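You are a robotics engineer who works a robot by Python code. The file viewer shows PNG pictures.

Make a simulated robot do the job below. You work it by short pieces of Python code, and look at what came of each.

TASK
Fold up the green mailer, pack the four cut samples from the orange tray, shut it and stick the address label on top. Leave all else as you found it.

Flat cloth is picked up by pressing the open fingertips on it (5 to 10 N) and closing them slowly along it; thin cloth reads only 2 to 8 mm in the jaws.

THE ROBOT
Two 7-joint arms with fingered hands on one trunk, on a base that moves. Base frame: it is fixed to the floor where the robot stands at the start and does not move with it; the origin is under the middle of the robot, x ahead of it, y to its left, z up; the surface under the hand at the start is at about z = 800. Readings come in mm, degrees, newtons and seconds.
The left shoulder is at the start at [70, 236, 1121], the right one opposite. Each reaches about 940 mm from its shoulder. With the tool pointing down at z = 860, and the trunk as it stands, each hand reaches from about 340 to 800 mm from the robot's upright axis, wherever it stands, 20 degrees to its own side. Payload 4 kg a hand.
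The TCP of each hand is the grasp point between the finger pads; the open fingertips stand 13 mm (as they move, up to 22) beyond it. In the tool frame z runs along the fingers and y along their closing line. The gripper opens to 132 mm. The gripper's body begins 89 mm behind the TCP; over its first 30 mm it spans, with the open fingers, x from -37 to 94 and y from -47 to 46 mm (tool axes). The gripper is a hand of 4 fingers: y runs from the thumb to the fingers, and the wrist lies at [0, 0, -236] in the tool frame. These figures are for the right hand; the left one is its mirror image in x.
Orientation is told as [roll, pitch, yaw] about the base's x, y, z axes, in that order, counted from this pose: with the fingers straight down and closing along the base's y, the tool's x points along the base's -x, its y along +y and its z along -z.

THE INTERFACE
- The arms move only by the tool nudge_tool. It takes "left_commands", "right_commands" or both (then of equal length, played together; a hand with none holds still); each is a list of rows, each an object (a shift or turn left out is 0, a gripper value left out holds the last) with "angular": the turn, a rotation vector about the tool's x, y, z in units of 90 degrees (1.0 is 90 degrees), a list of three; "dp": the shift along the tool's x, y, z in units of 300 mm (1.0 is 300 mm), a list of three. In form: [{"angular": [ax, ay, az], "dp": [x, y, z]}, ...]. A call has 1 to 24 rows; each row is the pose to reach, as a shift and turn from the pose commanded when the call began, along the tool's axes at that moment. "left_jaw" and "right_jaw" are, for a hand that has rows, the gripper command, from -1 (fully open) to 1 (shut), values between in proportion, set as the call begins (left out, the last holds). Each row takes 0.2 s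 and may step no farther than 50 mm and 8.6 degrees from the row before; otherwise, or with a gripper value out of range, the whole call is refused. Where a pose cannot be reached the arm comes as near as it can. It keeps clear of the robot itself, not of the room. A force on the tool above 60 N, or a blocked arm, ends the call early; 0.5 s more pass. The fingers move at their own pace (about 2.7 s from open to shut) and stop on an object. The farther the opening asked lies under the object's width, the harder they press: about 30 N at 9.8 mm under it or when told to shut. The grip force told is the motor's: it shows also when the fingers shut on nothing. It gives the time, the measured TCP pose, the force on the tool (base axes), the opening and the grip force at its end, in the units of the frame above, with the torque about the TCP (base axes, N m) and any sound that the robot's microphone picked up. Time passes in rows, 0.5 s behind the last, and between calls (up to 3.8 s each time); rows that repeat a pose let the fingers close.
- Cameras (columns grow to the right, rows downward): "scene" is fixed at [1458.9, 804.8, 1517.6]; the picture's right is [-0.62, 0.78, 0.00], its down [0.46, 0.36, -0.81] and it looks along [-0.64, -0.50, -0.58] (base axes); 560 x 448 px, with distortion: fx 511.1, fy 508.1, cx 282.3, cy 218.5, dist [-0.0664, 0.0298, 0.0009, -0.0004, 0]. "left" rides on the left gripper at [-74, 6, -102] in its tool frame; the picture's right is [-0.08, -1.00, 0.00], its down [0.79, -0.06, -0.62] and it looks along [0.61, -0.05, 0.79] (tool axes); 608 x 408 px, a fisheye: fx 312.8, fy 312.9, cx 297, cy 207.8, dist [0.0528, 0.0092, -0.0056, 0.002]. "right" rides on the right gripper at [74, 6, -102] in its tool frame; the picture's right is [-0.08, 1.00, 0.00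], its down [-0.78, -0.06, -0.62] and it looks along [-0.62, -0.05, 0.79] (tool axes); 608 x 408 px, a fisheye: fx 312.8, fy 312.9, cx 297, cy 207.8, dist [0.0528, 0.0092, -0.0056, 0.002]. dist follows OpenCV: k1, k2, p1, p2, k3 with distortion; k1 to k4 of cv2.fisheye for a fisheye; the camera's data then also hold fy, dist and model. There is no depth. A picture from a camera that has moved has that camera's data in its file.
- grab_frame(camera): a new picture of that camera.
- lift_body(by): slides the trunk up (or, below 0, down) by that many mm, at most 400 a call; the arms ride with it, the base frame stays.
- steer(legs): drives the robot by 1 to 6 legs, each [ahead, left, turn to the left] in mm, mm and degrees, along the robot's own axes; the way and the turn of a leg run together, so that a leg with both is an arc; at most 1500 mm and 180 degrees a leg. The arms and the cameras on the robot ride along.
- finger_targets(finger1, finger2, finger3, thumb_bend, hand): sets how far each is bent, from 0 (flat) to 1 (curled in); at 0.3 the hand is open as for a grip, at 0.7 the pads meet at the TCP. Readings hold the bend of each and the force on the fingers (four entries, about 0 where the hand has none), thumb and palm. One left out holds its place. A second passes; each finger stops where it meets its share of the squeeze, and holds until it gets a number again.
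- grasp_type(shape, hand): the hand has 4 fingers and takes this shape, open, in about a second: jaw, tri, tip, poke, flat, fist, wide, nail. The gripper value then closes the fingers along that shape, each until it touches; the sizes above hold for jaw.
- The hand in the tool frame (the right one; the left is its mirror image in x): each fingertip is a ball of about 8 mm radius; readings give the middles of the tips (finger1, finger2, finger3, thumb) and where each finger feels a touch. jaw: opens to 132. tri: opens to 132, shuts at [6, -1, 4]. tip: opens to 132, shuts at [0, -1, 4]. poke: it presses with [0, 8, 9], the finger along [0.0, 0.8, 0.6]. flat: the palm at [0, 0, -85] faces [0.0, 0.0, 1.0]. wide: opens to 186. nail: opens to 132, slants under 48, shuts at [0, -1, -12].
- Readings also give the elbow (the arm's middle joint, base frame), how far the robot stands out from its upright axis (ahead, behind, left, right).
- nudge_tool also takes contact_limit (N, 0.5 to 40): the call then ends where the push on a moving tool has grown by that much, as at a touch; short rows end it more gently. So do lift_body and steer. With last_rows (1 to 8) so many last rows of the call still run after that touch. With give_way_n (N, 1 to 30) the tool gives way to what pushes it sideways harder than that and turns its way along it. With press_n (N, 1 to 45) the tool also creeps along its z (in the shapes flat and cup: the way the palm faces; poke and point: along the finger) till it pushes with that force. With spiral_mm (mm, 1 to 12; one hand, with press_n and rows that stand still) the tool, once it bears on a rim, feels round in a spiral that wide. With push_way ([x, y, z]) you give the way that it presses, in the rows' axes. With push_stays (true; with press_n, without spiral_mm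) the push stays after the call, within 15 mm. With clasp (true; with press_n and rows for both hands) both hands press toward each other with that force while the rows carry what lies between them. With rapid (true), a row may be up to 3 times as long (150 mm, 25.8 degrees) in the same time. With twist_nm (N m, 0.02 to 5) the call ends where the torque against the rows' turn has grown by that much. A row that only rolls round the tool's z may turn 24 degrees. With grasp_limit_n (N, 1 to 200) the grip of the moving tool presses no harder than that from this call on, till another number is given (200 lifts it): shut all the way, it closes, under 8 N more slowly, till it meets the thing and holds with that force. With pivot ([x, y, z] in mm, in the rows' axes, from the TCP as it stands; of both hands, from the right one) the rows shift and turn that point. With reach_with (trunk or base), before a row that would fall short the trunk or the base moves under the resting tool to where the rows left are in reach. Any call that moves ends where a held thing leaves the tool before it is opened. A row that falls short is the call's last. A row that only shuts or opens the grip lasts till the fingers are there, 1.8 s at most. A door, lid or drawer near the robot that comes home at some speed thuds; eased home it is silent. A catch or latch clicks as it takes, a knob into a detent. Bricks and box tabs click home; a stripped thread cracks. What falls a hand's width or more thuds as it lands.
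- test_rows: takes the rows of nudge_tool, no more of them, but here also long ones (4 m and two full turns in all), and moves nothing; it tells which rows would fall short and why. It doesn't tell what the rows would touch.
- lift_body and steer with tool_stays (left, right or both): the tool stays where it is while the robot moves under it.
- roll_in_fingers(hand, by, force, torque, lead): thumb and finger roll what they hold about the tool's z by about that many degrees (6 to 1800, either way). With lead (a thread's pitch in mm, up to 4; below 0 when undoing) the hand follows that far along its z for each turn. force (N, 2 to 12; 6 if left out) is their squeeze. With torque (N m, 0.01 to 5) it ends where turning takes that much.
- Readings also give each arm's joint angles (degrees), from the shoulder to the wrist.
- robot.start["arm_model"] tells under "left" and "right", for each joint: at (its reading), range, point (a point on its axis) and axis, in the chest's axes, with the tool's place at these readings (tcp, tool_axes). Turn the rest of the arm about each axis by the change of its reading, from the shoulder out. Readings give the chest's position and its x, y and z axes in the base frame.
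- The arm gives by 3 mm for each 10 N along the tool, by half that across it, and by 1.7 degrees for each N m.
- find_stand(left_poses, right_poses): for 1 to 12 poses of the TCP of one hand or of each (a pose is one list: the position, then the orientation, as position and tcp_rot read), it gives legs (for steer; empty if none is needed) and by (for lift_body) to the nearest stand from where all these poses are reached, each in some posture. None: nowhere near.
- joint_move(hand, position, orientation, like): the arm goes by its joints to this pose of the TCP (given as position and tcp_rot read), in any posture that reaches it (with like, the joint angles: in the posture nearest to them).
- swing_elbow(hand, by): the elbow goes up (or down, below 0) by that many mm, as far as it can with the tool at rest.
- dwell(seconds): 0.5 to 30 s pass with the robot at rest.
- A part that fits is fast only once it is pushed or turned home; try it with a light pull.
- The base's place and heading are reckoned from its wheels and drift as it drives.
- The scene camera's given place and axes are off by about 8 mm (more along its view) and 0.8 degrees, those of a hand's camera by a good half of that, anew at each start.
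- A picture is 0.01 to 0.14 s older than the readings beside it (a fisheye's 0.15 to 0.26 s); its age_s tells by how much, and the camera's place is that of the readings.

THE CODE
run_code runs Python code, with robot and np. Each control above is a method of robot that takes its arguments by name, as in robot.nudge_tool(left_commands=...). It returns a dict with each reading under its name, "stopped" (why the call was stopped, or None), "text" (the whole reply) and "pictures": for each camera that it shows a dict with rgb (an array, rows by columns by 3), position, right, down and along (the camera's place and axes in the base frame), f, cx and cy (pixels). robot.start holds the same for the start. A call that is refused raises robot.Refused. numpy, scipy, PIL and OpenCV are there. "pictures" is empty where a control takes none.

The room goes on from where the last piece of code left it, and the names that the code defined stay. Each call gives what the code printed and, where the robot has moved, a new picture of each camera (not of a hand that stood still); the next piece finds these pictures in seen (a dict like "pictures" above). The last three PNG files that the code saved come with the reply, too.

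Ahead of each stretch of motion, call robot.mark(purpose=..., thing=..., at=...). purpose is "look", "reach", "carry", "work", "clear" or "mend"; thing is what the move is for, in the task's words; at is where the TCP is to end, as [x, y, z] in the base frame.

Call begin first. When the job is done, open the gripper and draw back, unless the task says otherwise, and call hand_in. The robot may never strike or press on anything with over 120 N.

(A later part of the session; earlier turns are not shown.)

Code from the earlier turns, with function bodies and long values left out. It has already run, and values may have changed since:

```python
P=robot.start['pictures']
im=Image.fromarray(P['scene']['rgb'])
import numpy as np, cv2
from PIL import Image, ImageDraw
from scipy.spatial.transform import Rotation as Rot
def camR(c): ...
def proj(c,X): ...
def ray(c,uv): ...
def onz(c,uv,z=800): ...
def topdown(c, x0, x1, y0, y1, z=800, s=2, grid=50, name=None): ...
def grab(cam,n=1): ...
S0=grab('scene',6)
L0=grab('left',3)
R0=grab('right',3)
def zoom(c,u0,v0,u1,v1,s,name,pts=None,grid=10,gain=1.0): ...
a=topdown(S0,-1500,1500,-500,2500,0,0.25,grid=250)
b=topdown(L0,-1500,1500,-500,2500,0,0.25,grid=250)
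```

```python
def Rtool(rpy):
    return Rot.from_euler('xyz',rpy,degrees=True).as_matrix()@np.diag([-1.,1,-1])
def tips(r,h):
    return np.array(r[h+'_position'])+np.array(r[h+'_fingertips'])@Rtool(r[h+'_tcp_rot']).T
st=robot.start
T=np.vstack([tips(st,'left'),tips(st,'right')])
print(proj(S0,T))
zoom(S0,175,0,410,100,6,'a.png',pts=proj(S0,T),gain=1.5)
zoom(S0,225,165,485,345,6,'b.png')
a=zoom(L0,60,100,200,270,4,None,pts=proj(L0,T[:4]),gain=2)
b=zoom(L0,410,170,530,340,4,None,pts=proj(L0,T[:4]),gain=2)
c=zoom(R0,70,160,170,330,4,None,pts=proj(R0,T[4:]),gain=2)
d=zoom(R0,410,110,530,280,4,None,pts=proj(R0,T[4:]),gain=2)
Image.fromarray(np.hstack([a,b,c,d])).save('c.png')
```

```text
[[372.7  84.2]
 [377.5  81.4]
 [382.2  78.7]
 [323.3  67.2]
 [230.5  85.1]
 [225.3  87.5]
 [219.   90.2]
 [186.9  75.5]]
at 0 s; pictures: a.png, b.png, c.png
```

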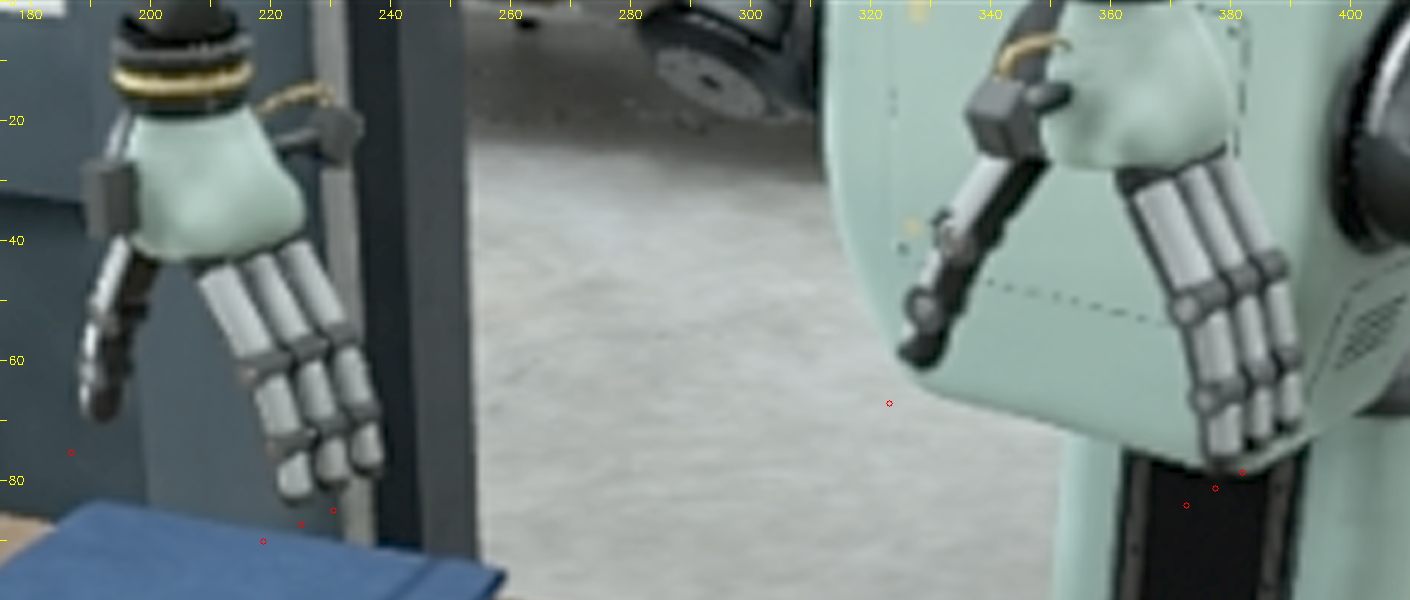

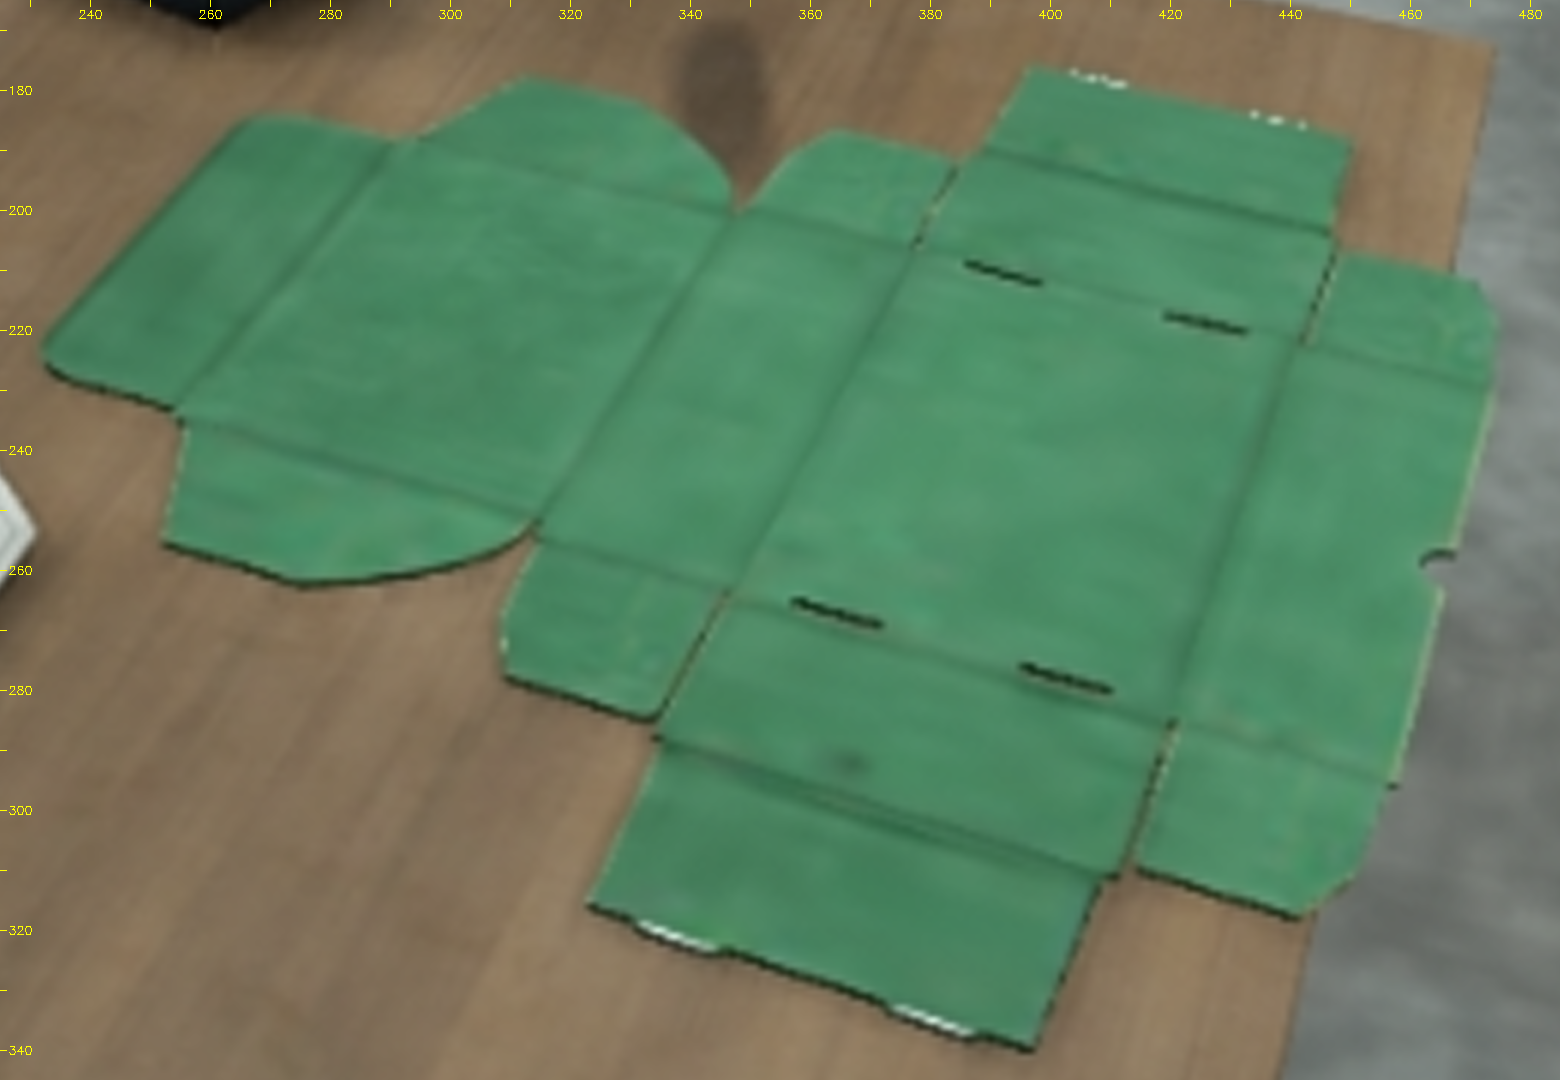

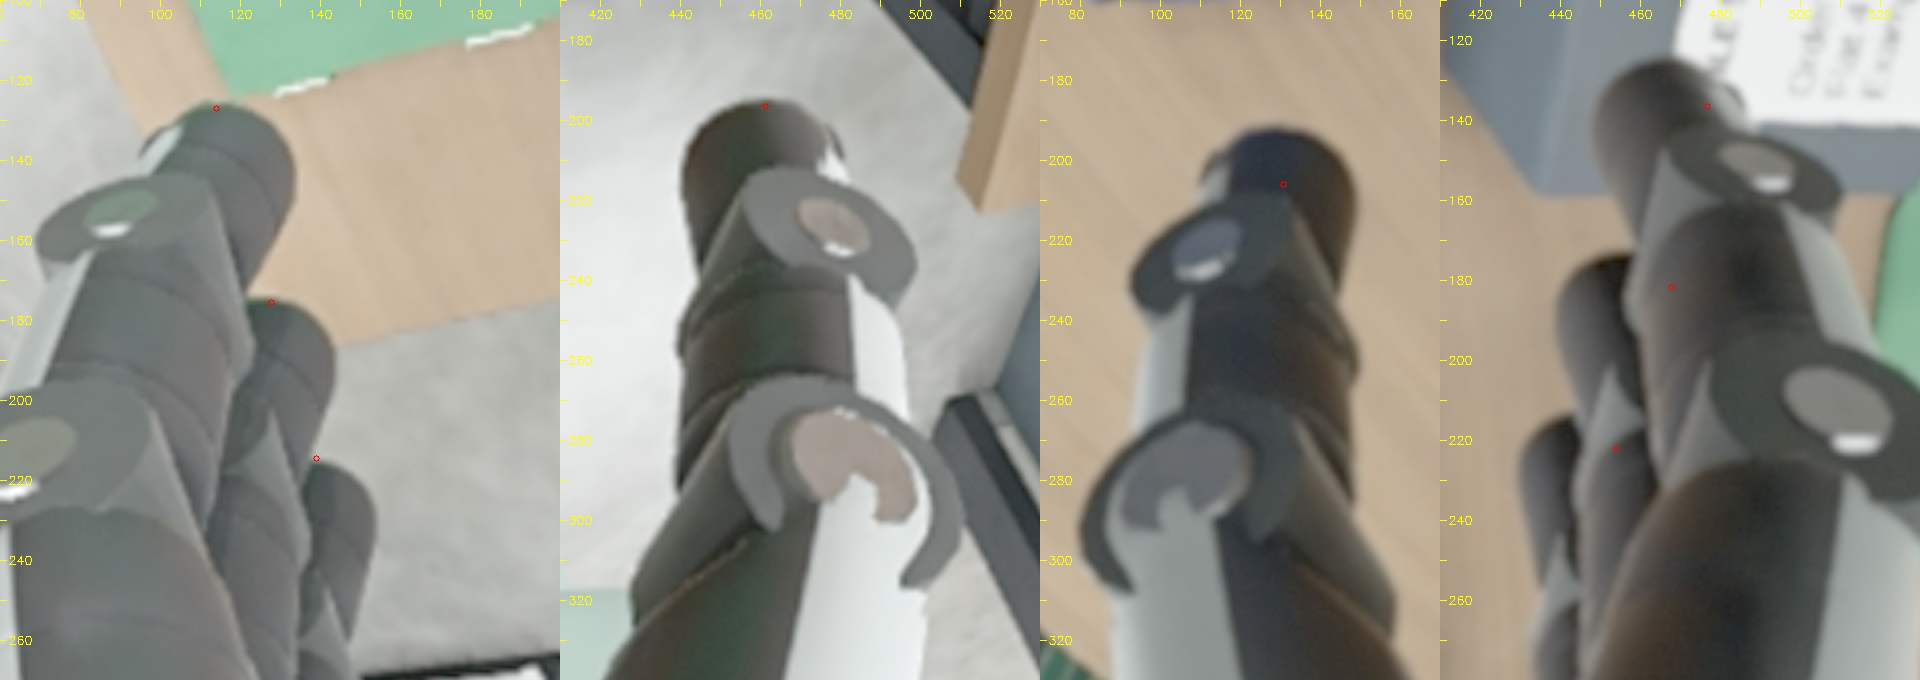

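```python
from scipy.optimize import least_squares
def adj(c,d):
    # d: 3 shifts in the camera's axes (mm), 3 turns in the camera's axes (deg)
    R=camR(c); c2=dict(c); c2['position']=c['position']+np.array(d[:3])@R
    R2=Rot.from_rotvec(np.radians(d[3:6])).as_matrix().T@R
    c2['right'],c2['down'],c2['along']=R2; return c2
tipR=np.array([[23,74,5],[0,74,5],[-23,74,5],[0,-76,4.]]); tipL=tipR*[-1,1,1]
TL=np.array(st['left_position'])+tipL@Rtool(st['left_tcp_rot']).T
TR=np.array(st['right_position'])+tipR@Rtool(st['right_tcp_rot']).T
oS=np.array([(378.5,75.3),(384.3,72.5),(389,69.7),(328,58),(236,75.8),(230,78),(223.7,80.7),(191.7,66.8)])
oL=np.array([(115.5,143.5),(127.5,190.5),(139.5,229.5),(459.5,213.5)])
oR=np.array([(466.5,142.5),(455,189.5),(444.5,228.5),(130,211)])
def b6(x,y): return (225+x/6,165+y/6)
def l5(x,y): return (x/5,y/5)
def r3(x,y): return (400+x/3,y/3)
pts={
'innF':dict(S=b6(1354,140),L=l5(592,624)),
'innB':dict(S=b6(1030,65),L=l5(1026,512)),
'earF':dict(S=b6(1476,282),L=l5(322,416)),
'fwTop':dict(S=b6(1494,386),L=l5(192,213)),
'baseFR':dict(S=b6(1305,345),L=l5(372,118)),
'slot':dict(S=b6(1206,323),L=l5(474,57)),
'earB':dict(S=b6(833,129),L=l5(1175,145)),
'outB':dict(S=b6(984,149),L=l5(957,245)),
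'dustR':dict(S=b6(521,76),R=r3(563,273)),
'lidFR':dict(S=b6(415,139),R=r3(508,421)),
'dustL':dict(S=b6(162,543),R=r3(438,806)),
'lidFL':dict(S=b6(184,422),R=r3(428,751)),
'lidBL':dict(S=b6(537,520),R=r3(606,690)),
'earBL':dict(S=b6(504,678),R=r3(594,763)),
}
cams0={'S':S0,'L':L0,'R':R0}
names=list(pts)
def res(p):
    cs={k:adj(cams0[k],p[6*i:6*i+6]) for i,k in enumerate('SLR')}
    r=[p[0:3]/[8,8,12],p[3:6]/0.8,p[6:9]/4.5,p[9:12]/0.45,p[12:15]/4.5,p[15:18]/0.45]
    r+=[(proj(cs['S'],np.vstack([TL,TR]))-oS).ravel()/1.0,(proj(cs['L'],TL)-oL).ravel()/2,(proj(cs['R'],TR)-oR).ravel()/2]
    zt=p[18]
    for i,n in enumerate(names):
        X=p[19+3*i:22+3*i]
        for k,uv in pts[n].items(): r.append((proj(cs[k],X)-uv)/0.5)
        r.append([(X[2]-zt)/3])
    return np.concatenate(r)
p0=np.r_[np.zeros(18),800,np.concatenate([onz(S0,pts[n]['S']) for n in names])]
s=least_squares(res,p0); p=s.x
print(s.cost,p[:18].reshape(3,6),p[18])
for i,n in enumerate(names): print(n,p[19+3*i:22+3*i])
CAL={'scene':p[:6],'left':p[6:12],'right':p[12:18]}
Sc=adj(S0,CAL['scene'])
P={'baseFR':b6(1305,345),'baseFL':b6(1174,720),'baseBL':b6(727,592),'baseBR':b6(916,248),'tblFR':b6(1495,46),'tblF2':b6(1278,1078),'tblF3':(418.5,445),'tblR':(300,140.5)}
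for n,uv in P.items(): print(n,onz(Sc,uv,p[18]-(2 if n[:3]=='tbl' else 0)))
```

```text
10.299943964957379 [[-7.8  7.6  3.6 -0.6 -0.2 -0.3]
 [-0.  -6.4 -1.1  0.3  0.1 -0.2]
 [ 3.1 -3.  -4.3 -0.2 -0.1 -0.3]] 805.3528493838327
innF [344.5 457.1 805.6]
innB [379.3 320.  806.1]
earF [412.3 538.4 805.1]
fwTop [476.8 571.  806.3]
baseFR [495.  502.3 804.7]
slot [507.3 466.4 805.8]
earB [475.9 279.7 805. ]
outB [450.2 335.7 804.4]
dustR [523.7 149.7 804.4]
lidFR [593.3 145.1 804.7]
dustL [859.5 236.  804.8]
lidFL [803.4 196.7 805.4]
lidBL [769.8 332.6 806.6]
earBL [841.3 372.3 805.9]
baseFR [495.8 502.6 805.4]
baseFL [719.1 557.4 805.4]
baseBL [757.5 406.3 805.4]
baseBR [533.2 351.6 805.4]
tblFR [226.6 473.5 803.4]
tblF2 [836.6 649.8 803.4]
tblF3 [1029.4  709.4  803.4]
tblR [375.7  -1.6 803.4]
at 0 s; pictures: none, as the robot has not moved
```

```python
class Fr:
    def __init__(s,o,head):
        s.o=np.array(o,float); s.h=head; s.R=Rot.from_euler('z',head,degrees=True).as_matrix()
    def w(s,p): return s.o+np.asarray(p,float)@s.R.T
    def l(s,p): return (np.asarray(p,float)-s.o)@s.R
B=Fr([626.4,454.5,802.5],-76.2)
def boxview(c,F,X0,X1,Y0,Y1,z=3,s=2,grid=50,name=None,gain=1):
    # up=+X, left=+Y
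    Xs=np.arange(X1,X0,-1/s); Ys=np.arange(Y1,Y0,-1/s)
    Y,X=np.meshgrid(Ys,Xs); uv=proj(c,F.w(np.stack([X,Y,np.full_like(X,z)],-1))).astype(np.float32)
    im=cv2.remap(c['rgb'],uv[...,0],uv[...,1],cv2.INTER_CUBIC)
    if gain!=1: im=(255*(im/255.)**(1/gain)).astype(np.uint8)
    im=np.ascontiguousarray(im)
    if grid:
        for gx in range(int(np.ceil(X0/grid))*grid,int(X1),grid):
            for gy in range(int(np.ceil(Y0/grid))*grid,int(Y1),grid):
                cv2.drawMarker(im,(int((Y1-gy)*s),int((X1-gx)*s)),(255,255,0),cv2.MARKER_CROSS,7,1)
            cv2.putText(im,str(gx),(0,int((X1-gx)*s)+4),0,0.4,(255,255,0),1)
        for gy in range(int(np.ceil(Y0/grid))*grid,int(Y1),grid):
            cv2.putText(im,str(gy),(int((Y1-gy)*s)-12,12),0,0.4,(255,255,0),1)
    if name: Image.fromarray(im).save(name)
    return im
boxview(Sc,B,-190,410,-310,310,3,2,name='a.png')
# card
src=np.float32([[154.3,133.5],[231,254],[109.5,415.5],[-8,254]])
H=cv2.getPerspectiveTransform(np.float32([[1300,20],[1300,950],[20,950],[20,20]]),src)
card=cv2.warpPerspective(S0['rgb'],H,(1320,970),flags=cv2.INTER_CUBIC|cv2.WARP_INVERSE_MAP)
Image.fromarray(card).save('b.png')
for n,uv in {'cardR':(231,254),'cardL':(109.5,415.5),'tblFR':b6(1495,46),'tblF2':b6(1278,1078),'tblF3':(418.5,445),'tblR':(300,140.5),'tray':(199,383),'tray2':(386,436),'lab1':(261,168.5),'lab2':(232.5,156.5),'lab3':(288,154)}.items(): print(n,B.l(onz(Sc,uv,803)))
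print(B.l([0,0,0]),B.l([220,1600,0]),B.l([-900,680,0]))
```

```text
cardR [311.8 187.2   0.5]
cardL [291.7 604.5   0.5]
tblFR [-113.8 -384.4    0.5]
tblF2 [-139.5  250.4    0.5]
tblF3 [-151.4  451.9    0.5]
tblR [ 383.4 -352.9    0.5]
tray [198.7 494.1   0.5]
tray2 [-103.8  457.6    0.5]
lab1 [ 414.6 -158.9    0.5]
lab2 [ 516.8 -184.2    0.5]
lab3 [ 381.8 -263.     0.5]
[ 292.  -716.7 -802.5] [-1209.4  -121.4  -802.5] [ -583.1 -1428.6  -802.5]
at 0 s; pictures: a.png, b.png
```

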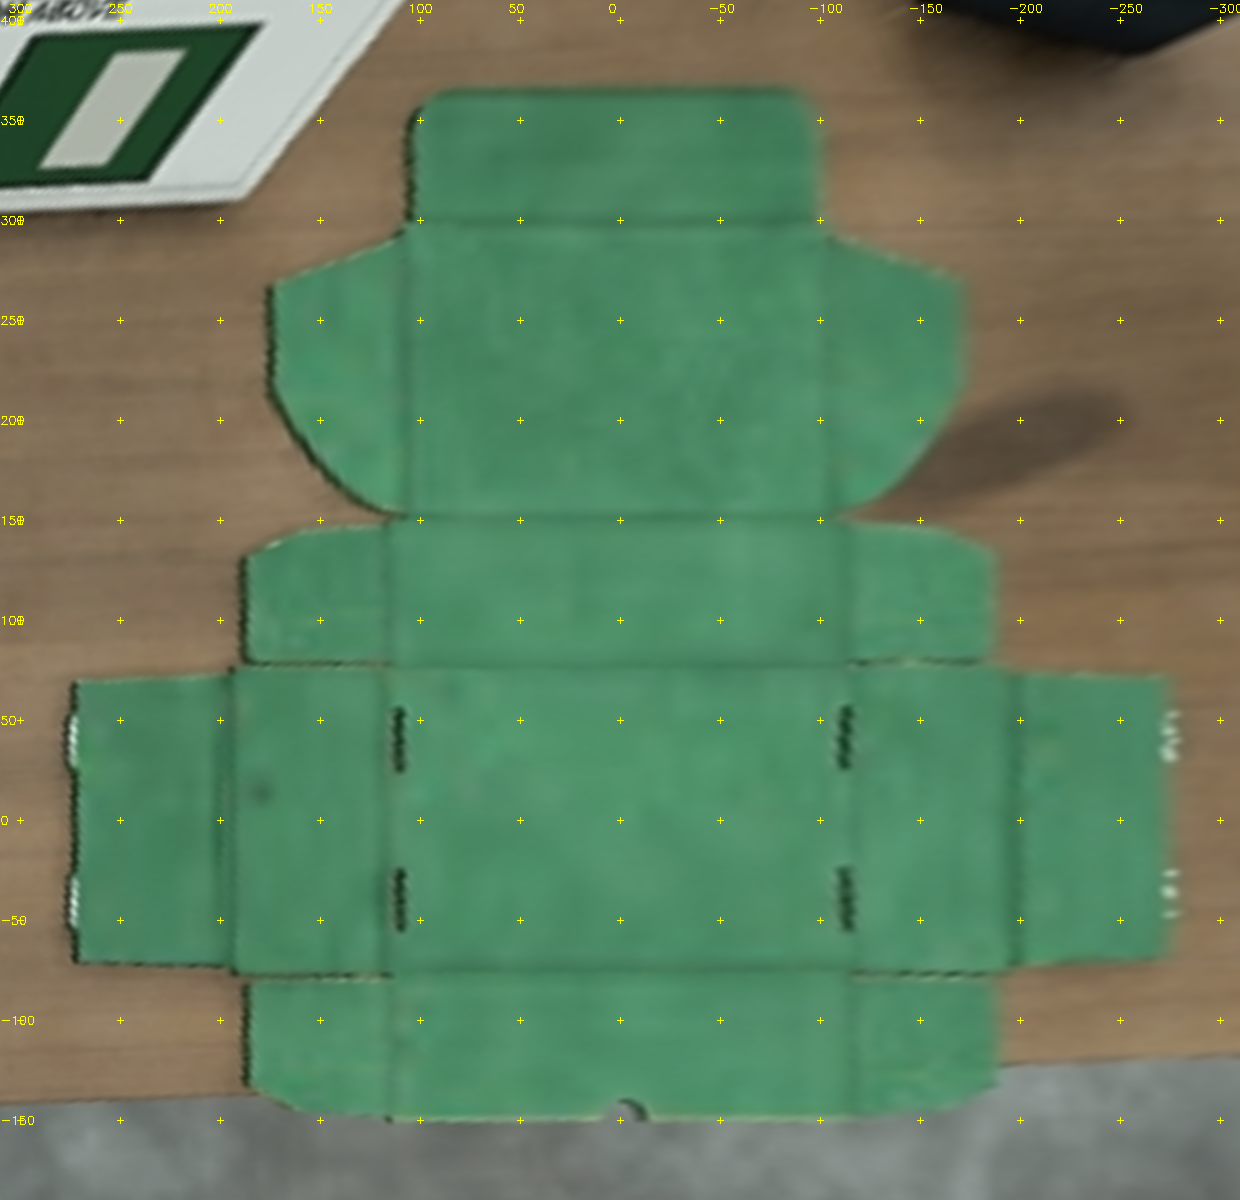

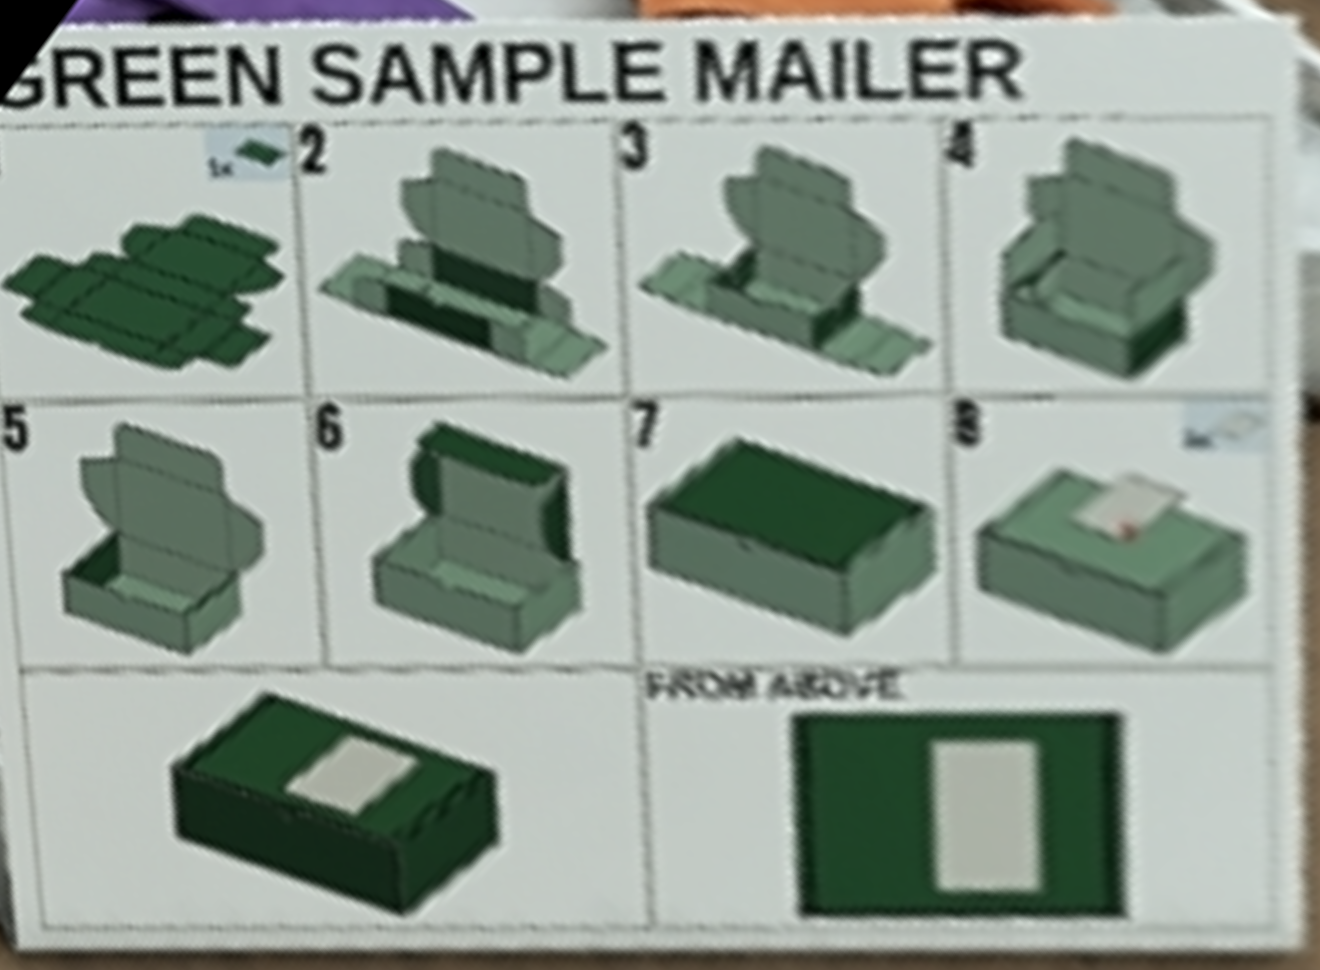

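```python
AM=robot.start['arm_model']
def _rot(a,t):
    K=np.array([[0,-a[2],a[1]],[a[2],0,-a[0]],[-a[1],a[0],0]]); return np.eye(3)+np.sin(t)*K+(1-np.cos(t))*K@K
ARM={}
for h in AM:
    m=AM[h]; ax=np.array(m['axis']); ax/=np.linalg.norm(ax,axis=1)[:,None]
    u,s_,vt=np.linalg.svd(np.array(m['tool_axes']).T)
    ARM[h]=dict(at=np.array(m['at']),rng=np.array(m['range']),pt=np.array(m['point']),ax=ax,tcp=np.array(m['tcp']),R=u@vt)
def fk(h,q):
    m=ARM[h]; R=np.eye(3); t=np.zeros(3); P=[];A=[]
    for i in range(7):
        P.append(R@m['pt'][i]+t); A.append(R@m['ax'][i])
        Ri=_rot(m['ax'][i],np.radians(q[i]-m['at'][i]))
        t=t+R@(m['pt'][i]-Ri@m['pt'][i]); R=R@Ri
    return R@m['tcp']+t,R@m['R'],np.array(P),np.array(A)
def ik(h,p,R,q0,iters=60,margin=2):
    m=ARM[h]; q=np.array(q0,float); lo=m['rng'][:,0]+margin; hi=m['rng'][:,1]-margin; q=np.clip(q,lo,hi)
    for it in range(iters):
        pp,RR,P,A=fk(h,q)
        e=np.r_[(p-pp)/300,Rot.from_matrix(R@RR.T).as_rotvec()]
        if np.linalg.norm(e)<1e-3: break
        J=np.vstack([np.cross(A,pp-P).T/300,A.T]); w=np.ones(7)
        n=np.linalg.norm(e); e2=e*min(1,0.3/n)
        for k in range(4):
            Jw=J*w; dq=Jw.T@np.linalg.solve(Jw@Jw.T+2e-3*np.eye(6),e2)
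            bad=((q<=lo+1e-6)&(dq<0))|((q>=hi-1e-6)&(dq>0))
            if not bad.any(): break
            w[bad]=0
        q=np.clip(q+np.degrees(dq),lo,hi)
    pp,RR,P,A=fk(h,q)
    return q,np.linalg.norm(p-pp),np.degrees(Rot.from_matrix(R@RR.T).magnitude()),P
def unit(v): v=np.array(v,float); return v/np.linalg.norm(v)
def zy(z,y):
    z=unit(z); y=np.array(y,float); y=unit(y-z*(y@z)); return np.c_[np.cross(y,z),y,z]
def sd(a): return np.sin(np.radians(a))
def cd(a): return np.cos(np.radians(a))
def chain(h,poses,C,q0,F=None,show=True):
    # poses in frame F; C chest frame
    q=q0; out=[]
    for p,R in poses:
        pw=F.w(p); Rw=F.R@R
        q,ep,er,P=ik(h,C.l(pw),C.R.T@Rw,q,150)
        out.append((ep,er))
        if show: print(np.array(p,float),'err %.0f %.0f'%(ep,er),q.round(),'elbow',F.l(C.w(P[3])).round())
    return q,out
for h in AM: print(fk(h,AM[h]['at'])[0], np.linalg.norm(ARM[h]['pt'][3]-ARM[h]['pt'][1]),np.linalg.norm(ARM[h]['pt'][5]-ARM[h]['pt'][3]))
qR=np.array(st['right_joint angles']); qL=np.array(st['left_joint angles'])
for (cx,cy,cz,hd) in [(4,0,1121,0),(0,180,1121,0),(0,180,1221,0)]:
    C=Fr([cx,cy,cz],hd); print('stand',cx,cy,cz,B.l(C.o))
    def hook(t,s=1,f=0): return zy([-sd(t),sd(f),-cd(t)],[s*cd(t),0,-s*sd(t)])
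    for s in (1,-1):
        print(' right s',s)
        chain('right',[([350,-40,10],hook(20,s)),([300,-40,160],hook(20,s)),([190,-40,260],hook(20,s)),([80,-40,270],hook(20,s,20)),([90,-60,70],hook(30,s,20)),([50,-60,60],hook(30,s,20))],C,qR,B)
    print(' left')
    chain('left',[([-20,-50,10],zy([0.5,0.5,-0.7],[0,0,1])),([-20,-50,10],zy([0.5,0.5,-0.7],[0,0,-1]))],C,qL,B)
```

```text
[433.7 203.4 -15.8] 348.81000559043605 300.71704308203084
[ 511.4 -211.8 -108.7] 348.81132435745263 300.81058824449644
stand 4 0 1121 [ 292.9 -712.8  318.5]
 right s 1
[350. -40.  10.] err 0 0 [ 76. -18.  10.  10. -55. -82. 147.] elbow [ 515. -360.  268.]
[300. -40. 160.] err 14 2 [ 91. -21.  23.   4. -61. -92. 158.] elbow [ 506. -359.  354.]
[190. -40. 260.] err 88 13 [ 97. -21.  28.   4. -72. -86. 170.] elbow [ 507. -364.  387.]
[ 80. -40. 270.] err 156 20 [100. -21.   2.   4. -74. -52. 170.] elbow [ 493. -370.  406.]
[ 90. -60.  70.] err 53 15 [ 41. -21. -37.  69. -42. -59. 170.] elbow [ 454. -448.   98.]
[ 50. -60.  60.] err 64 16 [ 40. -21. -42.  69. -37. -56. 170.] elbow [ 450. -454.   93.]
 right s -1
[350. -40.  10.] err 0 0 [  95.  -18. -135.   25.  -50.   59.   52.] elbow [ 488. -359.  326.]
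[300. -40. 160.] err 0 0 [ 112.  -21. -141.   31.  -34.   73.   75.] elbow [ 471. -376.  415.]
[190. -40. 260.] err 35 5 [ 124.  -21. -145.   40.   11.   71.  122.] elbow [ 467. -401.  475.]
[ 80. -40. 270.] err 82 12 [ 137.  -21. -145.   62.   14.   41.  126.] elbow [ 456. -443.  535.]
[ 90. -60.  70.] err 11 2 [ 94. -21. -97.  49. -49.   6.  66.] elbow [ 463. -364.  336.]
[ 50. -60.  60.] err 45 2 [ 89. -21. -90.  50. -53.  -2.  63.] elbow [ 463. -364.  313.]
 left
[-20. -50.  10.] err 158 38 [ 108.   42. -145.  140.  -82.  -77. -170.] elbow [ -68. -282.  377.]
[-20. -50.  10.] err 0 0 [ 122.   89. -138.  100.  -30.   13. -106.] elbow [-248. -473.  315.]
stand 0 180 1121 [ 117.2 -673.8  318.5]
 right s 1
[350. -40.  10.] err 6 1 [ 79.  -1.  11.   4. -82. -82. 157.] elbow [ 445. -329.  283.]
[300. -40. 160.] err 24 1 [  89.   -9.   43.    4.  -82. -113.  166.] elbow [ 415. -321.  335.]
[190. -40. 260.] err 20 3 [  98.  -19.   45.    4.  -71. -113.  170.] elbow [ 352. -324.  391.]
[ 80. -40. 270.] err 60 8 [102. -21.  19.   4. -72. -83. 170.] elbow [ 325. -333.  417.]
[ 90. -60.  70.] err 63 12 [ 85. -21. -13.   4. -71. -49. 170.] elbow [ 312. -320.  320.]
[ 50. -60.  60.] err 64 12 [ 83. -21. -16.   4. -71. -42. 170.] elbow [ 310. -321.  311.]
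 right s -1
[350. -40.  10.] err 0 0 [ 101.   10. -125.   52.  -56.   45.   39.] elbow [ 476. -340.  368.]
[300. -40. 160.] err 0 0 [ 115.    4. -125.   50.  -65.   56.   41.] elbow [ 435. -351.  450.]
[190. -40. 260.] err 0 0 [ 123.  -14. -134.   35.  -65.   76.   48.] elbow [ 326. -358.  481.]
[ 80. -40. 270.] err 0 0 [114.  -8. -84.  54. -78.  15.  58.] elbow [ 360. -347.  462.]
[ 90. -60.  70.] err 0 0 [ 88.   8. -86.  80. -59.  -3.  62.] elbow [ 463. -332.  311.]
[ 50. -60.  60.] err 0 0 [ 88.   3. -87.  76. -58.  -5.  63.] elbow [ 429. -323.  307.]
 left
[-20. -50.  10.] err 102 27 [ 113.   23. -145.  140.  -68.  -68. -170.] elbow [-137. -224.  426.]
[-20. -50.  10.] err 0 0 [ 109.   75. -131.  119.  -23.  -11.  -87.] elbow [-388. -364.  337.]
stand 0 180 1221 [ 117.2 -673.8  418.5]
 right s 1
[350. -40.  10.] err 6 1 [ 78.  -2. -67.   5. -82.  -4. 170.] elbow [ 401. -324.  362.]
[300. -40. 160.] err 19 6 [ 83.  -8.  19.   4. -82. -93. 170.] elbow [ 406. -320.  406.]
[190. -40. 260.] err 12 4 [  89.  -17.   40.    4.  -82. -109.  170.] elbow [ 364. -317.  438.]
[ 80. -40. 270.] err 54 15 [ 89. -21.  10.  12. -82. -76. 170.] elbow [ 324. -320.  443.]
[ 90. -60.  70.] err 11 2 [ 35. -21.  -8.  69. -70. -74. 170.] elbow [ 287. -430.  173.]
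[ 50. -60.  60.] err 6 1 [ 35. -21. -16.  68. -63. -71. 170.] elbow [ 283. -430.  174.]
 right s -1
[350. -40.  10.] err 0 0 [  90.    7. -128.   44.  -48.   43.   38.] elbow [ 459. -331.  403.]
[300. -40. 160.] err 0 0 [ 105.    7. -121.   54.  -59.   45.   43.] elbow [ 457. -339.  497.]
[190. -40. 260.] err 0 0 [ 114.   -6. -119.   47.  -65.   53.   49.] elbow [ 375. -340.  543.]
[ 80. -40. 270.] err 0 0 [110.  -3. -97.  68. -63.  14.  68.] elbow [ 390. -337.  532.]
[ 90. -60.  70.] err 0 0 [  87.    7. -103.   78.  -41.   -2.   63.] elbow [ 455. -330.  395.]
[ 50. -60.  60.] err 0 0 [  86.    1. -103.   74.  -41.   -3.   64.] elbow [ 420. -323.  386.]
 left
[-20. -50.  10.] err 107 28 [  98.   20. -145.  130.  -70.  -76. -170.] elbow [-118. -206.  440.]
[-20. -50.  10.] err 0 0 [  91.   68. -131.  110.   -6.  -13.  -94.] elbow [-365. -332.  403.]
at 0 s; pictures: none, as the robot has not moved
```

```python
def toolcam(c,r,h):
    # camera in the tool frame
    p=np.array(r[h+'_position']); R=Rtool(r[h+'_tcp_rot']); c2=dict(c)
    c2['position']=(c['position']-p)@R
    for k in ('right','down','along'): c2[k]=np.array(c[k])@R
    return c2
Rc=adj(R0,CAL['right']); Lc=adj(L0,CAL['left'])
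TC={'right':toolcam(Rc,st,'right'),'left':toolcam(Lc,st,'left')}
print(TC['right']['position'],TC['left']['position'])
def onplane(c,uv,n,d):
    v=ray(c,uv); n=np.array(n,float); t=(d-c['position']@n)/(v@n); return np.squeeze(c['position']+v*t[:,None])
print(onplane(TC['right'],[(489,152),(509.5,212)],[1,0,0],33), onplane(TC['right'],[(111.5,221),(107,279)],[1,0,0],11))
def sideview(c,h,x,y0=-120,y1=120,z0=-90,z1=40,s=4,name=None,gain=1.8):
    c2=dict(TC[h]); Y,Z=np.meshgrid(np.arange(y0,y1,1/s),np.arange(z0,z1,1/s))
    uv=proj(c2,np.stack([np.full_like(Y,x*(1 if h=='right' else -1)),Y,Z],-1)).astype(np.float32)
    im=cv2.remap(c['rgb'],uv[...,0],uv[...,1],cv2.INTER_CUBIC); im=np.ascontiguousarray((255*(im/255.)**(1/gain)).astype(np.uint8))
    for y in range(int(np.ceil(y0/10))*10,y1,10):
        for z in range(int(np.ceil(z0/10))*10,z1,10): cv2.drawMarker(im,(int((y-y0)*s),int((z-z0)*s)),(255,255,0),cv2.MARKER_CROSS,3,1)
        if y%20==0: cv2.putText(im,str(y),(int((y-y0)*s)-10,12),0,0.4,(255,0,0),1)
    for z in range(int(np.ceil(z0/10))*10,z1,10): cv2.putText(im,str(z),(0,int((z-z0)*s)+4),0,0.4,(255,0,0),1)
    if name: Image.fromarray(im).save(name)
    return im
a=sideview(L0,'left',0,-110,0,-100,30); b=sideview(L0,'left',23,0,110,-100,30)
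Image.fromarray(np.hstack([a,b])).save('a.png')
rng_=np.random.default_rng(0)
def ikall(h,p,R,C,F,n=25):
    m=ARM[h]; sols=[]
    for i in range(n):
        q0=rng_.uniform(m['rng'][:,0],m['rng'][:,1])
        q,ep,er,P=ik(h,C.l(F.w(p)),C.R.T@F.R@R,q0,80)
        if ep<1 and er<0.5: sols.append((np.min(np.minimum(q-m['rng'][:,0],m['rng'][:,1]-q)),q,F.l(C.w(P[3]))))
    sols.sort(key=lambda s:-s[0]); return sols
C=Fr([0,180,1150],0)
for nm,h,p,R in [('L fingers up','left',[-40,-30,10],zy([0.55,0.45,-0.7],[0,0,1])),('L thumb up','left',[-40,-30,10],zy([0.55,0.45,-0.7],[0,0,-1])),('R s1 start','right',[350,-40,10],hook(20,1)),('R s1 top','right',[80,-40,270],hook(20,1,20))]:
    print(nm)
    for s in ikall(h,p,R,C,B)[:5]: print('  %.0f'%s[0],s[1].round(),s[2].round())
```

```text
[  78.7    9.6 -101. ] [-77.    5.4 -99.9]
[[ 33.   67.7 -20.2]
 [ 33.   57.8 -49.7]] [[ 11.  -69.5 -17. ]
 [ 11.  -56.5 -46.3]]
L fingers up
  35 [  86.   76. -108.  109.  -24.   -2.   81.] [-390. -367.  331.]
  26 [ 16.  59. -13. 106. -58. -12.  64.] [-362. -405.  179.]
  14 [ 13.  47.   0. 105. -70. -19.  59.] [-324. -409.  127.]
  11 [ 13.  45.   2. 104. -73. -20.  58.] [-316. -409.  119.]
  5 [107.  -3. 133. 103.  79. -24. 131.] [ -20. -222.  429.]
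L thumb up
  35 [  72.   77.  -91.  109.  -28.   -3. -101.] [-393. -373.  314.]
  14 [ 106.   73. -133.  110.  -17.   -1.  -96.] [-383. -356.  361.]
  12 [-54. 121.  14. 110.   2.   0. -86.] [-343. -322.  432.]
  12 [-54. 121.  14. 110.   2.   0. -86.] [-343. -322.  432.]
  9 [111.   1. 138. 104.  73. -21. -51.] [ -43. -223.  449.]
R s1 start
  24 [  97.    9. -123.   49.  -56.   43. -144.] [ 473. -336.  376.]
  14 [ 101.    9. -133.   54.  -44.   47. -133.] [ 474. -339.  394.]
  9 [ 103.    8. -138.   57.  -36.   49. -127.] [ 473. -340.  404.]
  4 [ 95. -12. 138.  31.  80.  26. -32.] [ 394. -318.  353.]
  3 [  49.  -16.   13.   61.   -1. -112.   81.] [ 340. -379.  150.]
R s1 top
  18 [ 118.   -5.  -98.   63.  -65.   23. -112.] [ 374. -355.  506.]
  17 [ 125.   -6. -111.   68.  -50.   32. -102.] [ 368. -372.  537.]
  17 [ 129.   -6. -117.   70.  -42.   35.  -95.] [ 362. -383.  552.]
  6 [ 140.  -13. -141.   74.   -6.   41.  -70.] [ 319. -418.  590.]
at 0 s; pictures: a.png
```

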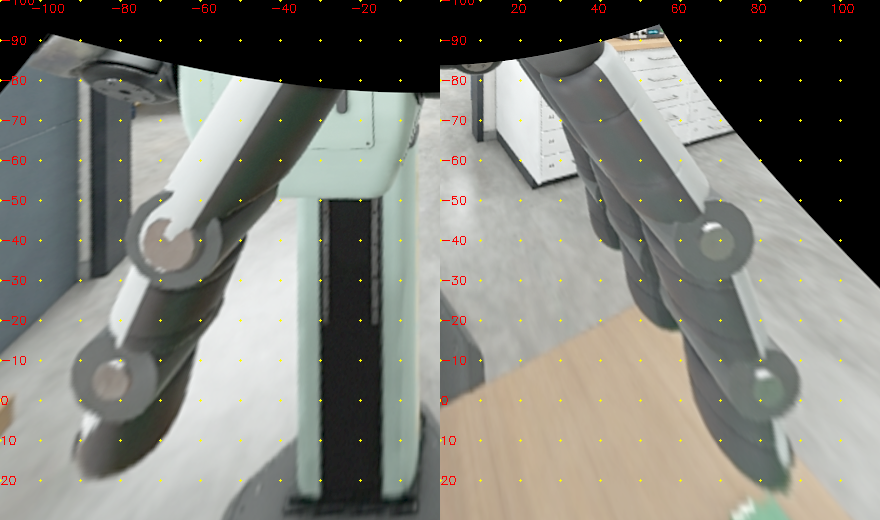

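```python
from scipy.spatial.transform import Slerp
LAST=dict(st); CMD={}
def meas(h,r=None):
    r=r or LAST; return np.array(r[h+'_position'],float),Rtool(r[h+'_tcp_rot'])
def resync(h):
    p,R=meas(h); F=np.array(LAST[h+'_wrist_force'],float)
    if np.linalg.norm(F)>1.5:
        f=R.T@F; p=p-R@(f*[0.15,0.15,0.3])
    CMD[h]=(p,R)
for h in ('left','right'): resync(h)
def rep(r=None,hs=('left','right'),F=None,tip=False):
    r=r or LAST; F=F or B
    print('t %.1f'%r['time'],'stopped:',r.get('stopped'),{k:v for k,v in r.items() if ('sound' in k or 'heard' in k)})
    for h in hs:
        p,R=meas(h,r); Rl=F.R.T@R
        print(' ',h,F.l(p),'z',np.array2string(Rl[:,2],precision=2),'y',np.array2string(Rl[:,1],precision=2),'F',np.array(r[h+'_wrist_force'])@F.R,'w',r[h+'_gripper_width'],'g',r[h+'_gripper_force'],'ff',r[h+'_finger forces'],'q',np.round(r[h+'_joint angles']).astype(int))
        if tip: print('     tips',F.l(tips(r,h)).round(1).tolist())
def upd(r):
    global LAST
    LAST={k:v for k,v in r.items() if k!='pictures'}; return r
def interp(way,n=None,step=45,ang=8.0,smooth=True):
    # way: list of (p,R), the first is the start. Gives n poses on a smooth path.
    P=np.array([w[0] for w in way],float); Rs=Rot.from_matrix([w[1] for w in way])
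    d=np.maximum(np.linalg.norm(np.diff(P,axis=0),axis=1)/step,np.degrees((Rs[:-1].inv()*Rs[1:]).magnitude())/ang)+1e-6
    s=np.r_[0,np.cumsum(d)]
    if n is None: n=max(1,int(np.ceil(s[-1])))
    t=np.linspace(0,s[-1],n+1)[1:]
    if smooth and len(way)>2:
        from scipy.interpolate import PchipInterpolator
        Pt=PchipInterpolator(s,P)(t)
    else: Pt=np.stack([np.interp(t,s,P[:,i]) for i in range(3)],1)
    Rt=Slerp(s,Rs)(np.clip(t,0,s[-1])).as_matrix()
    return list(zip(Pt,Rt))
def cur(h,F=None):
    F=F or B; p,R=CMD[h]; return F.l(p),F.R.T@R
def path(h,way,n=None,step=42,ang=7.6,smooth=True,F=None):
    return interp([cur(h,F)]+[(np.array(p,float),R if R is not None else cur(h,F)[1]) for p,R in way],n,step,ang,smooth)
def rows(h,poses,F=None):
    F=F or B; p0,R0_=CMD[h]
    return [dict(dp=(R0_.T@(F.w(p)-p0)/300).tolist(),angular=(Rot.from_matrix(R0_.T@F.R@R).as_rotvec()/(np.pi/2)).tolist()) for p,R in poses]
def play(left=None,right=None,F=None,quiet=False,**kw):
    F=F or B; a={}; P={'left':left,'right':right}; n=max(len(v) for v in P.values() if v)
    for h,v in P.items():
        if v:
            v=list(v)+[v[-1]]*(n-len(v)); P[h]=v; a[h+'_commands']=rows(h,v,F)
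    r=upd(robot.nudge_tool(**a,**kw))
    for h,v in P.items():
        if v:
            CMD[h]=(F.w(v[-1][0]),F.R@v[-1][1])
            p,R=meas(h)
            if r['stopped'] or 'press_n' in kw or 'give_way_n' in kw or np.linalg.norm(p-CMD[h][0])>2.5+0.35*np.linalg.norm(r[h+'_wrist_force']): resync(h)
    if not quiet: rep(r,[h for h in P if P[h]],F)
    return r
def test(left=None,right=None,F=None):
    a={}; n=max(len(v) for v in (left,right) if v)
    for h,v in (('left',left),('right',right)):
        if v: a[h+'_commands']=rows(h,list(v)+[v[-1]]*(n-len(v)),F)
    r=robot.test_rows(**a); print(r['text'][:900]); return r
def mark(purpose,thing,at,F=None): robot.mark(purpose=purpose,thing=thing,at=[float(x) for x in (F or B).w(at).round(1)])
def chest(r=None):
    r=r or LAST; a=np.array(r['chest axes']); return Fr(r['chest position'],np.degrees(np.arctan2(a[0][1],a[0][0])))
def jaw(w): return float(np.clip(1-2*w/132,-1,1))
for (cx,cy,cz,hd) in [(4,0,1121,0),(-60,150,1121,0),(-70,200,1121,0),(-40,180,1121,14)]:
    C=Fr([cx,cy,cz],hd); print('stand',cx,cy,cz,hd,B.l(C.o))
    for s,q0 in ((1,np.r_[qR[:6],-120]),(-1,qR)):
        q,o=chain('right',[([350,-50,10],hook(45,s)),([300,-50,160],hook(45,s,10)),([190,-50,240],hook(45,s,20)),([100,-60,200],hook(55,s,20)),([90,-60,70],hook(55,s,20)),([50,-60,60],hook(50,s,20))],C,q0,B,False); print(s,np.array(o)[:,0],q.round())
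    q,o=chain('left',[([-40,-30,10],zy([0.55,0.45,-0.7],[0,0,-1]))],C,qL,B,False); print(o,q.round())
```

```text
stand 4 0 1121 0 [ 292.9 -712.8  318.5]
1 [0.2 0.  0.1 0.  0.  0.2] [  85.  -19.  -98.   49.  -30.   10. -112.]
-1 [0.2 0.  0.1 0.  0.  0.2] [ 85. -19. -98.  49. -30.  10.  68.]
[(np.float64(0.15693882718516575), np.float64(0.007752476600123175))] [ 124.   83. -145.   90.  -27.   25. -110.]
stand -60 150 1121 0 [ 132.  -739.2  318.5]
1 [ 0.5  0.1 30.6 28.1 29.8 26.8] [  83.  -21.  -55.    4.  -65.   11. -170.]
-1 [ 0.5  0.1 21.9 27.9 19.1 14.3] [ 84. -21. -59.   4. -70.  15.  10.]
[(np.float64(0.15577459277113304), np.float64(0.00816643129183191))] [ 108.   67. -132.   98.  -19.    9.  -93.]
stand -70 200 1121 0 [  81.  -737.   318.5]
1 [16.1  0.1 32.5 27.2 32.6 30.8] [  84.  -18.  -61.    4.  -68.   17. -170.]
-1 [16.   0.1 23.2 29.4 22.4 36.7] [ 86. -21. -78.   4. -63.  29.  20.]
[(np.float64(0.08358252500595192), np.float64(0.0019106968370673169))] [ 106.   62. -129.  100.  -19.    3.  -89.]
stand -40 180 1121 14 [ 107.6 -712.6  318.5]
1 [0. 0. 0. 0. 0. 0.] [  88.   32.  -99.   91.  -27.    4. -111.]
-1 [0. 0. 0. 0. 0. 0.] [ 88.  32. -99.  91. -27.   4.  69.]
[(np.float64(0.01789558377371636), np.float64(0.00200739407329591))] [  99.   46. -121.   92.  -20.    7.  -90.]
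at 0 s; pictures: none, as the robot has not moved
```

```python
mark('reach','green mailer, lid edge',[385,-30,110])
r=upd(robot.grasp_type(shape='nail',hand='right'))
pR=path('right',[([440,-120,200],hook(8,-1,8)),([385,-30,110],hook(15,-1,0))],n=12)
test(right=pR)
r=play(right=pR,right_jaw=jaw(36))
rep(tip=True)
print(r['right_fingertips'],r['right_bend'],r['text'])
c=grab('right',3)
zoom(c,150,60,450,300,4,'a.png',gain=1.6)
```

```text
every row is in reach
right fingertips at the last pose, as now bent (base frame): [[644.0, 158.0, 947.0], [671.0, 143.0, 927.0], [689.0, 169.0, 947.0], [706.0, 2.0, 889.0]]
t 4.5 stopped: None {}
  right [384.8 -28.9 109.7] z [-0.26 -0.   -0.97] y [-0.97 -0.    0.26] F [-0.1 -0.7  0.7] w 36.1 g 0.1 ff [0.0, 0.0, 0.0, 0.0, 0.0, 0.0] q [ 107  -18 -144   29  -48   70   57]
t 4.5 stopped: None {}
  left [ 198.8 -239.9  299.1] z [-0. -0. -1.] y [-0.97  0.24  0.  ] F [-0.2  0.  -0.3] w 131.8 g 0.0 ff [0.1, 0.1, 0.0, 0.1, 0.0, 0.0] q [ 154   34 -122  110  -84   50 -116]
     tips [[131.8, -199.8, 294.3], [127.0, -222.7, 294.0], [122.0, -244.4, 294.1], [272.7, -257.6, 295.1]]
  right [384.8 -28.9 109.7] z [-0.26 -0.   -0.97] y [-0.97 -0.    0.26] F [-0.1 -0.7  0.7] w 36.1 g 0.1 ff [0.0, 0.0, 0.0, 0.0, 0.0, 0.0] q [ 107  -18 -144   29  -48   70   57]
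     tips [[290.7, -51.7, 143.6], [363.9, -29.1, 126.3], [291.4, -6.1, 143.7], [415.7, -29.2, 115.0]]
[[22.6, 99.7, -8.6], [0.1, 24.5, -10.7], [-23.0, 99.0, -8.8], [0.3, -28.5, -13.1]] [0.04, 0.64, 0.04, 0.46] time: 4.5
left_position: [440.8, 204.2, 1101.6]
left_tcp_rot: [0.1, 0.2, 0.0]
left_wrist_force: [0.0, 0.2, -0.3]
left_moment: [-0.02, -0.01, 0.0]
left_gripper_width: 131.8
left_gripper_force: 0.0
left_shape: jaw
left_bend: [0.3, 0.3, 0.3, 0.3]
left_finger forces: [0.1, 0.1, 0.0, 0.1, 0.0, 0.0]
left_fingertips: [[-23.0, 74.6, 4.8], [0.4, 73.8, 5.2], [22.6, 73.5, 5.2], [-0.5, -76.0, 3.9]]
left_joint angles: [153.7, 33.8, -121.7, 109.6, -83.8, 49.9, -116.4]
left_elbow: [218.4, 404.2, 1385.2]
right_position: [690.1, 73.9, 912.2]
right_tcp_rot: [14.9, 0.0, 13.9]
right_wrist_force: [-0.7, -0.1, 0.7]
right_moment: [0.0, -0.02, 0.02]
right_gripper_width: 36.1
right_gripper_force: 0.1
right_shape: nail
right_bend: [0.04, 0.64, 0.04, 0.46]
right_finger forces: [0.0, 0.0, 0.0, 0.0, 0.0, 0.0]
right_fingertips: [[22.6, 99.7, -8.6], [0.1, 24.5, -10.7], [-23.0, 99.0, -8.8], [0.3, -28.5, -13.1]]
right_joint angles: [107.2, -17.9, -144.1, 28.6, -47.5, 69.9, 57.1]
right_elbow: [390.3, -110.9, 1191.5]
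right joints allow a turn about the tool's z of: [120.0, -240.0]
trunk travel left (down, up): [-600.0, 340.0]
robot x, y, heading: [-0.9, -0.2, 0.2]
stands out: [756.0, 288.0, 487.0, 307.0]
chest position: [4.4, 1.1, 1119.4]
chest axes: [[1.0, 0.0, -0.0037], [0.0, 1.0, -0.0011], [0.0037, 0.0011, 1.0]]
at 5 s; pictures: scene, right, a.png
```

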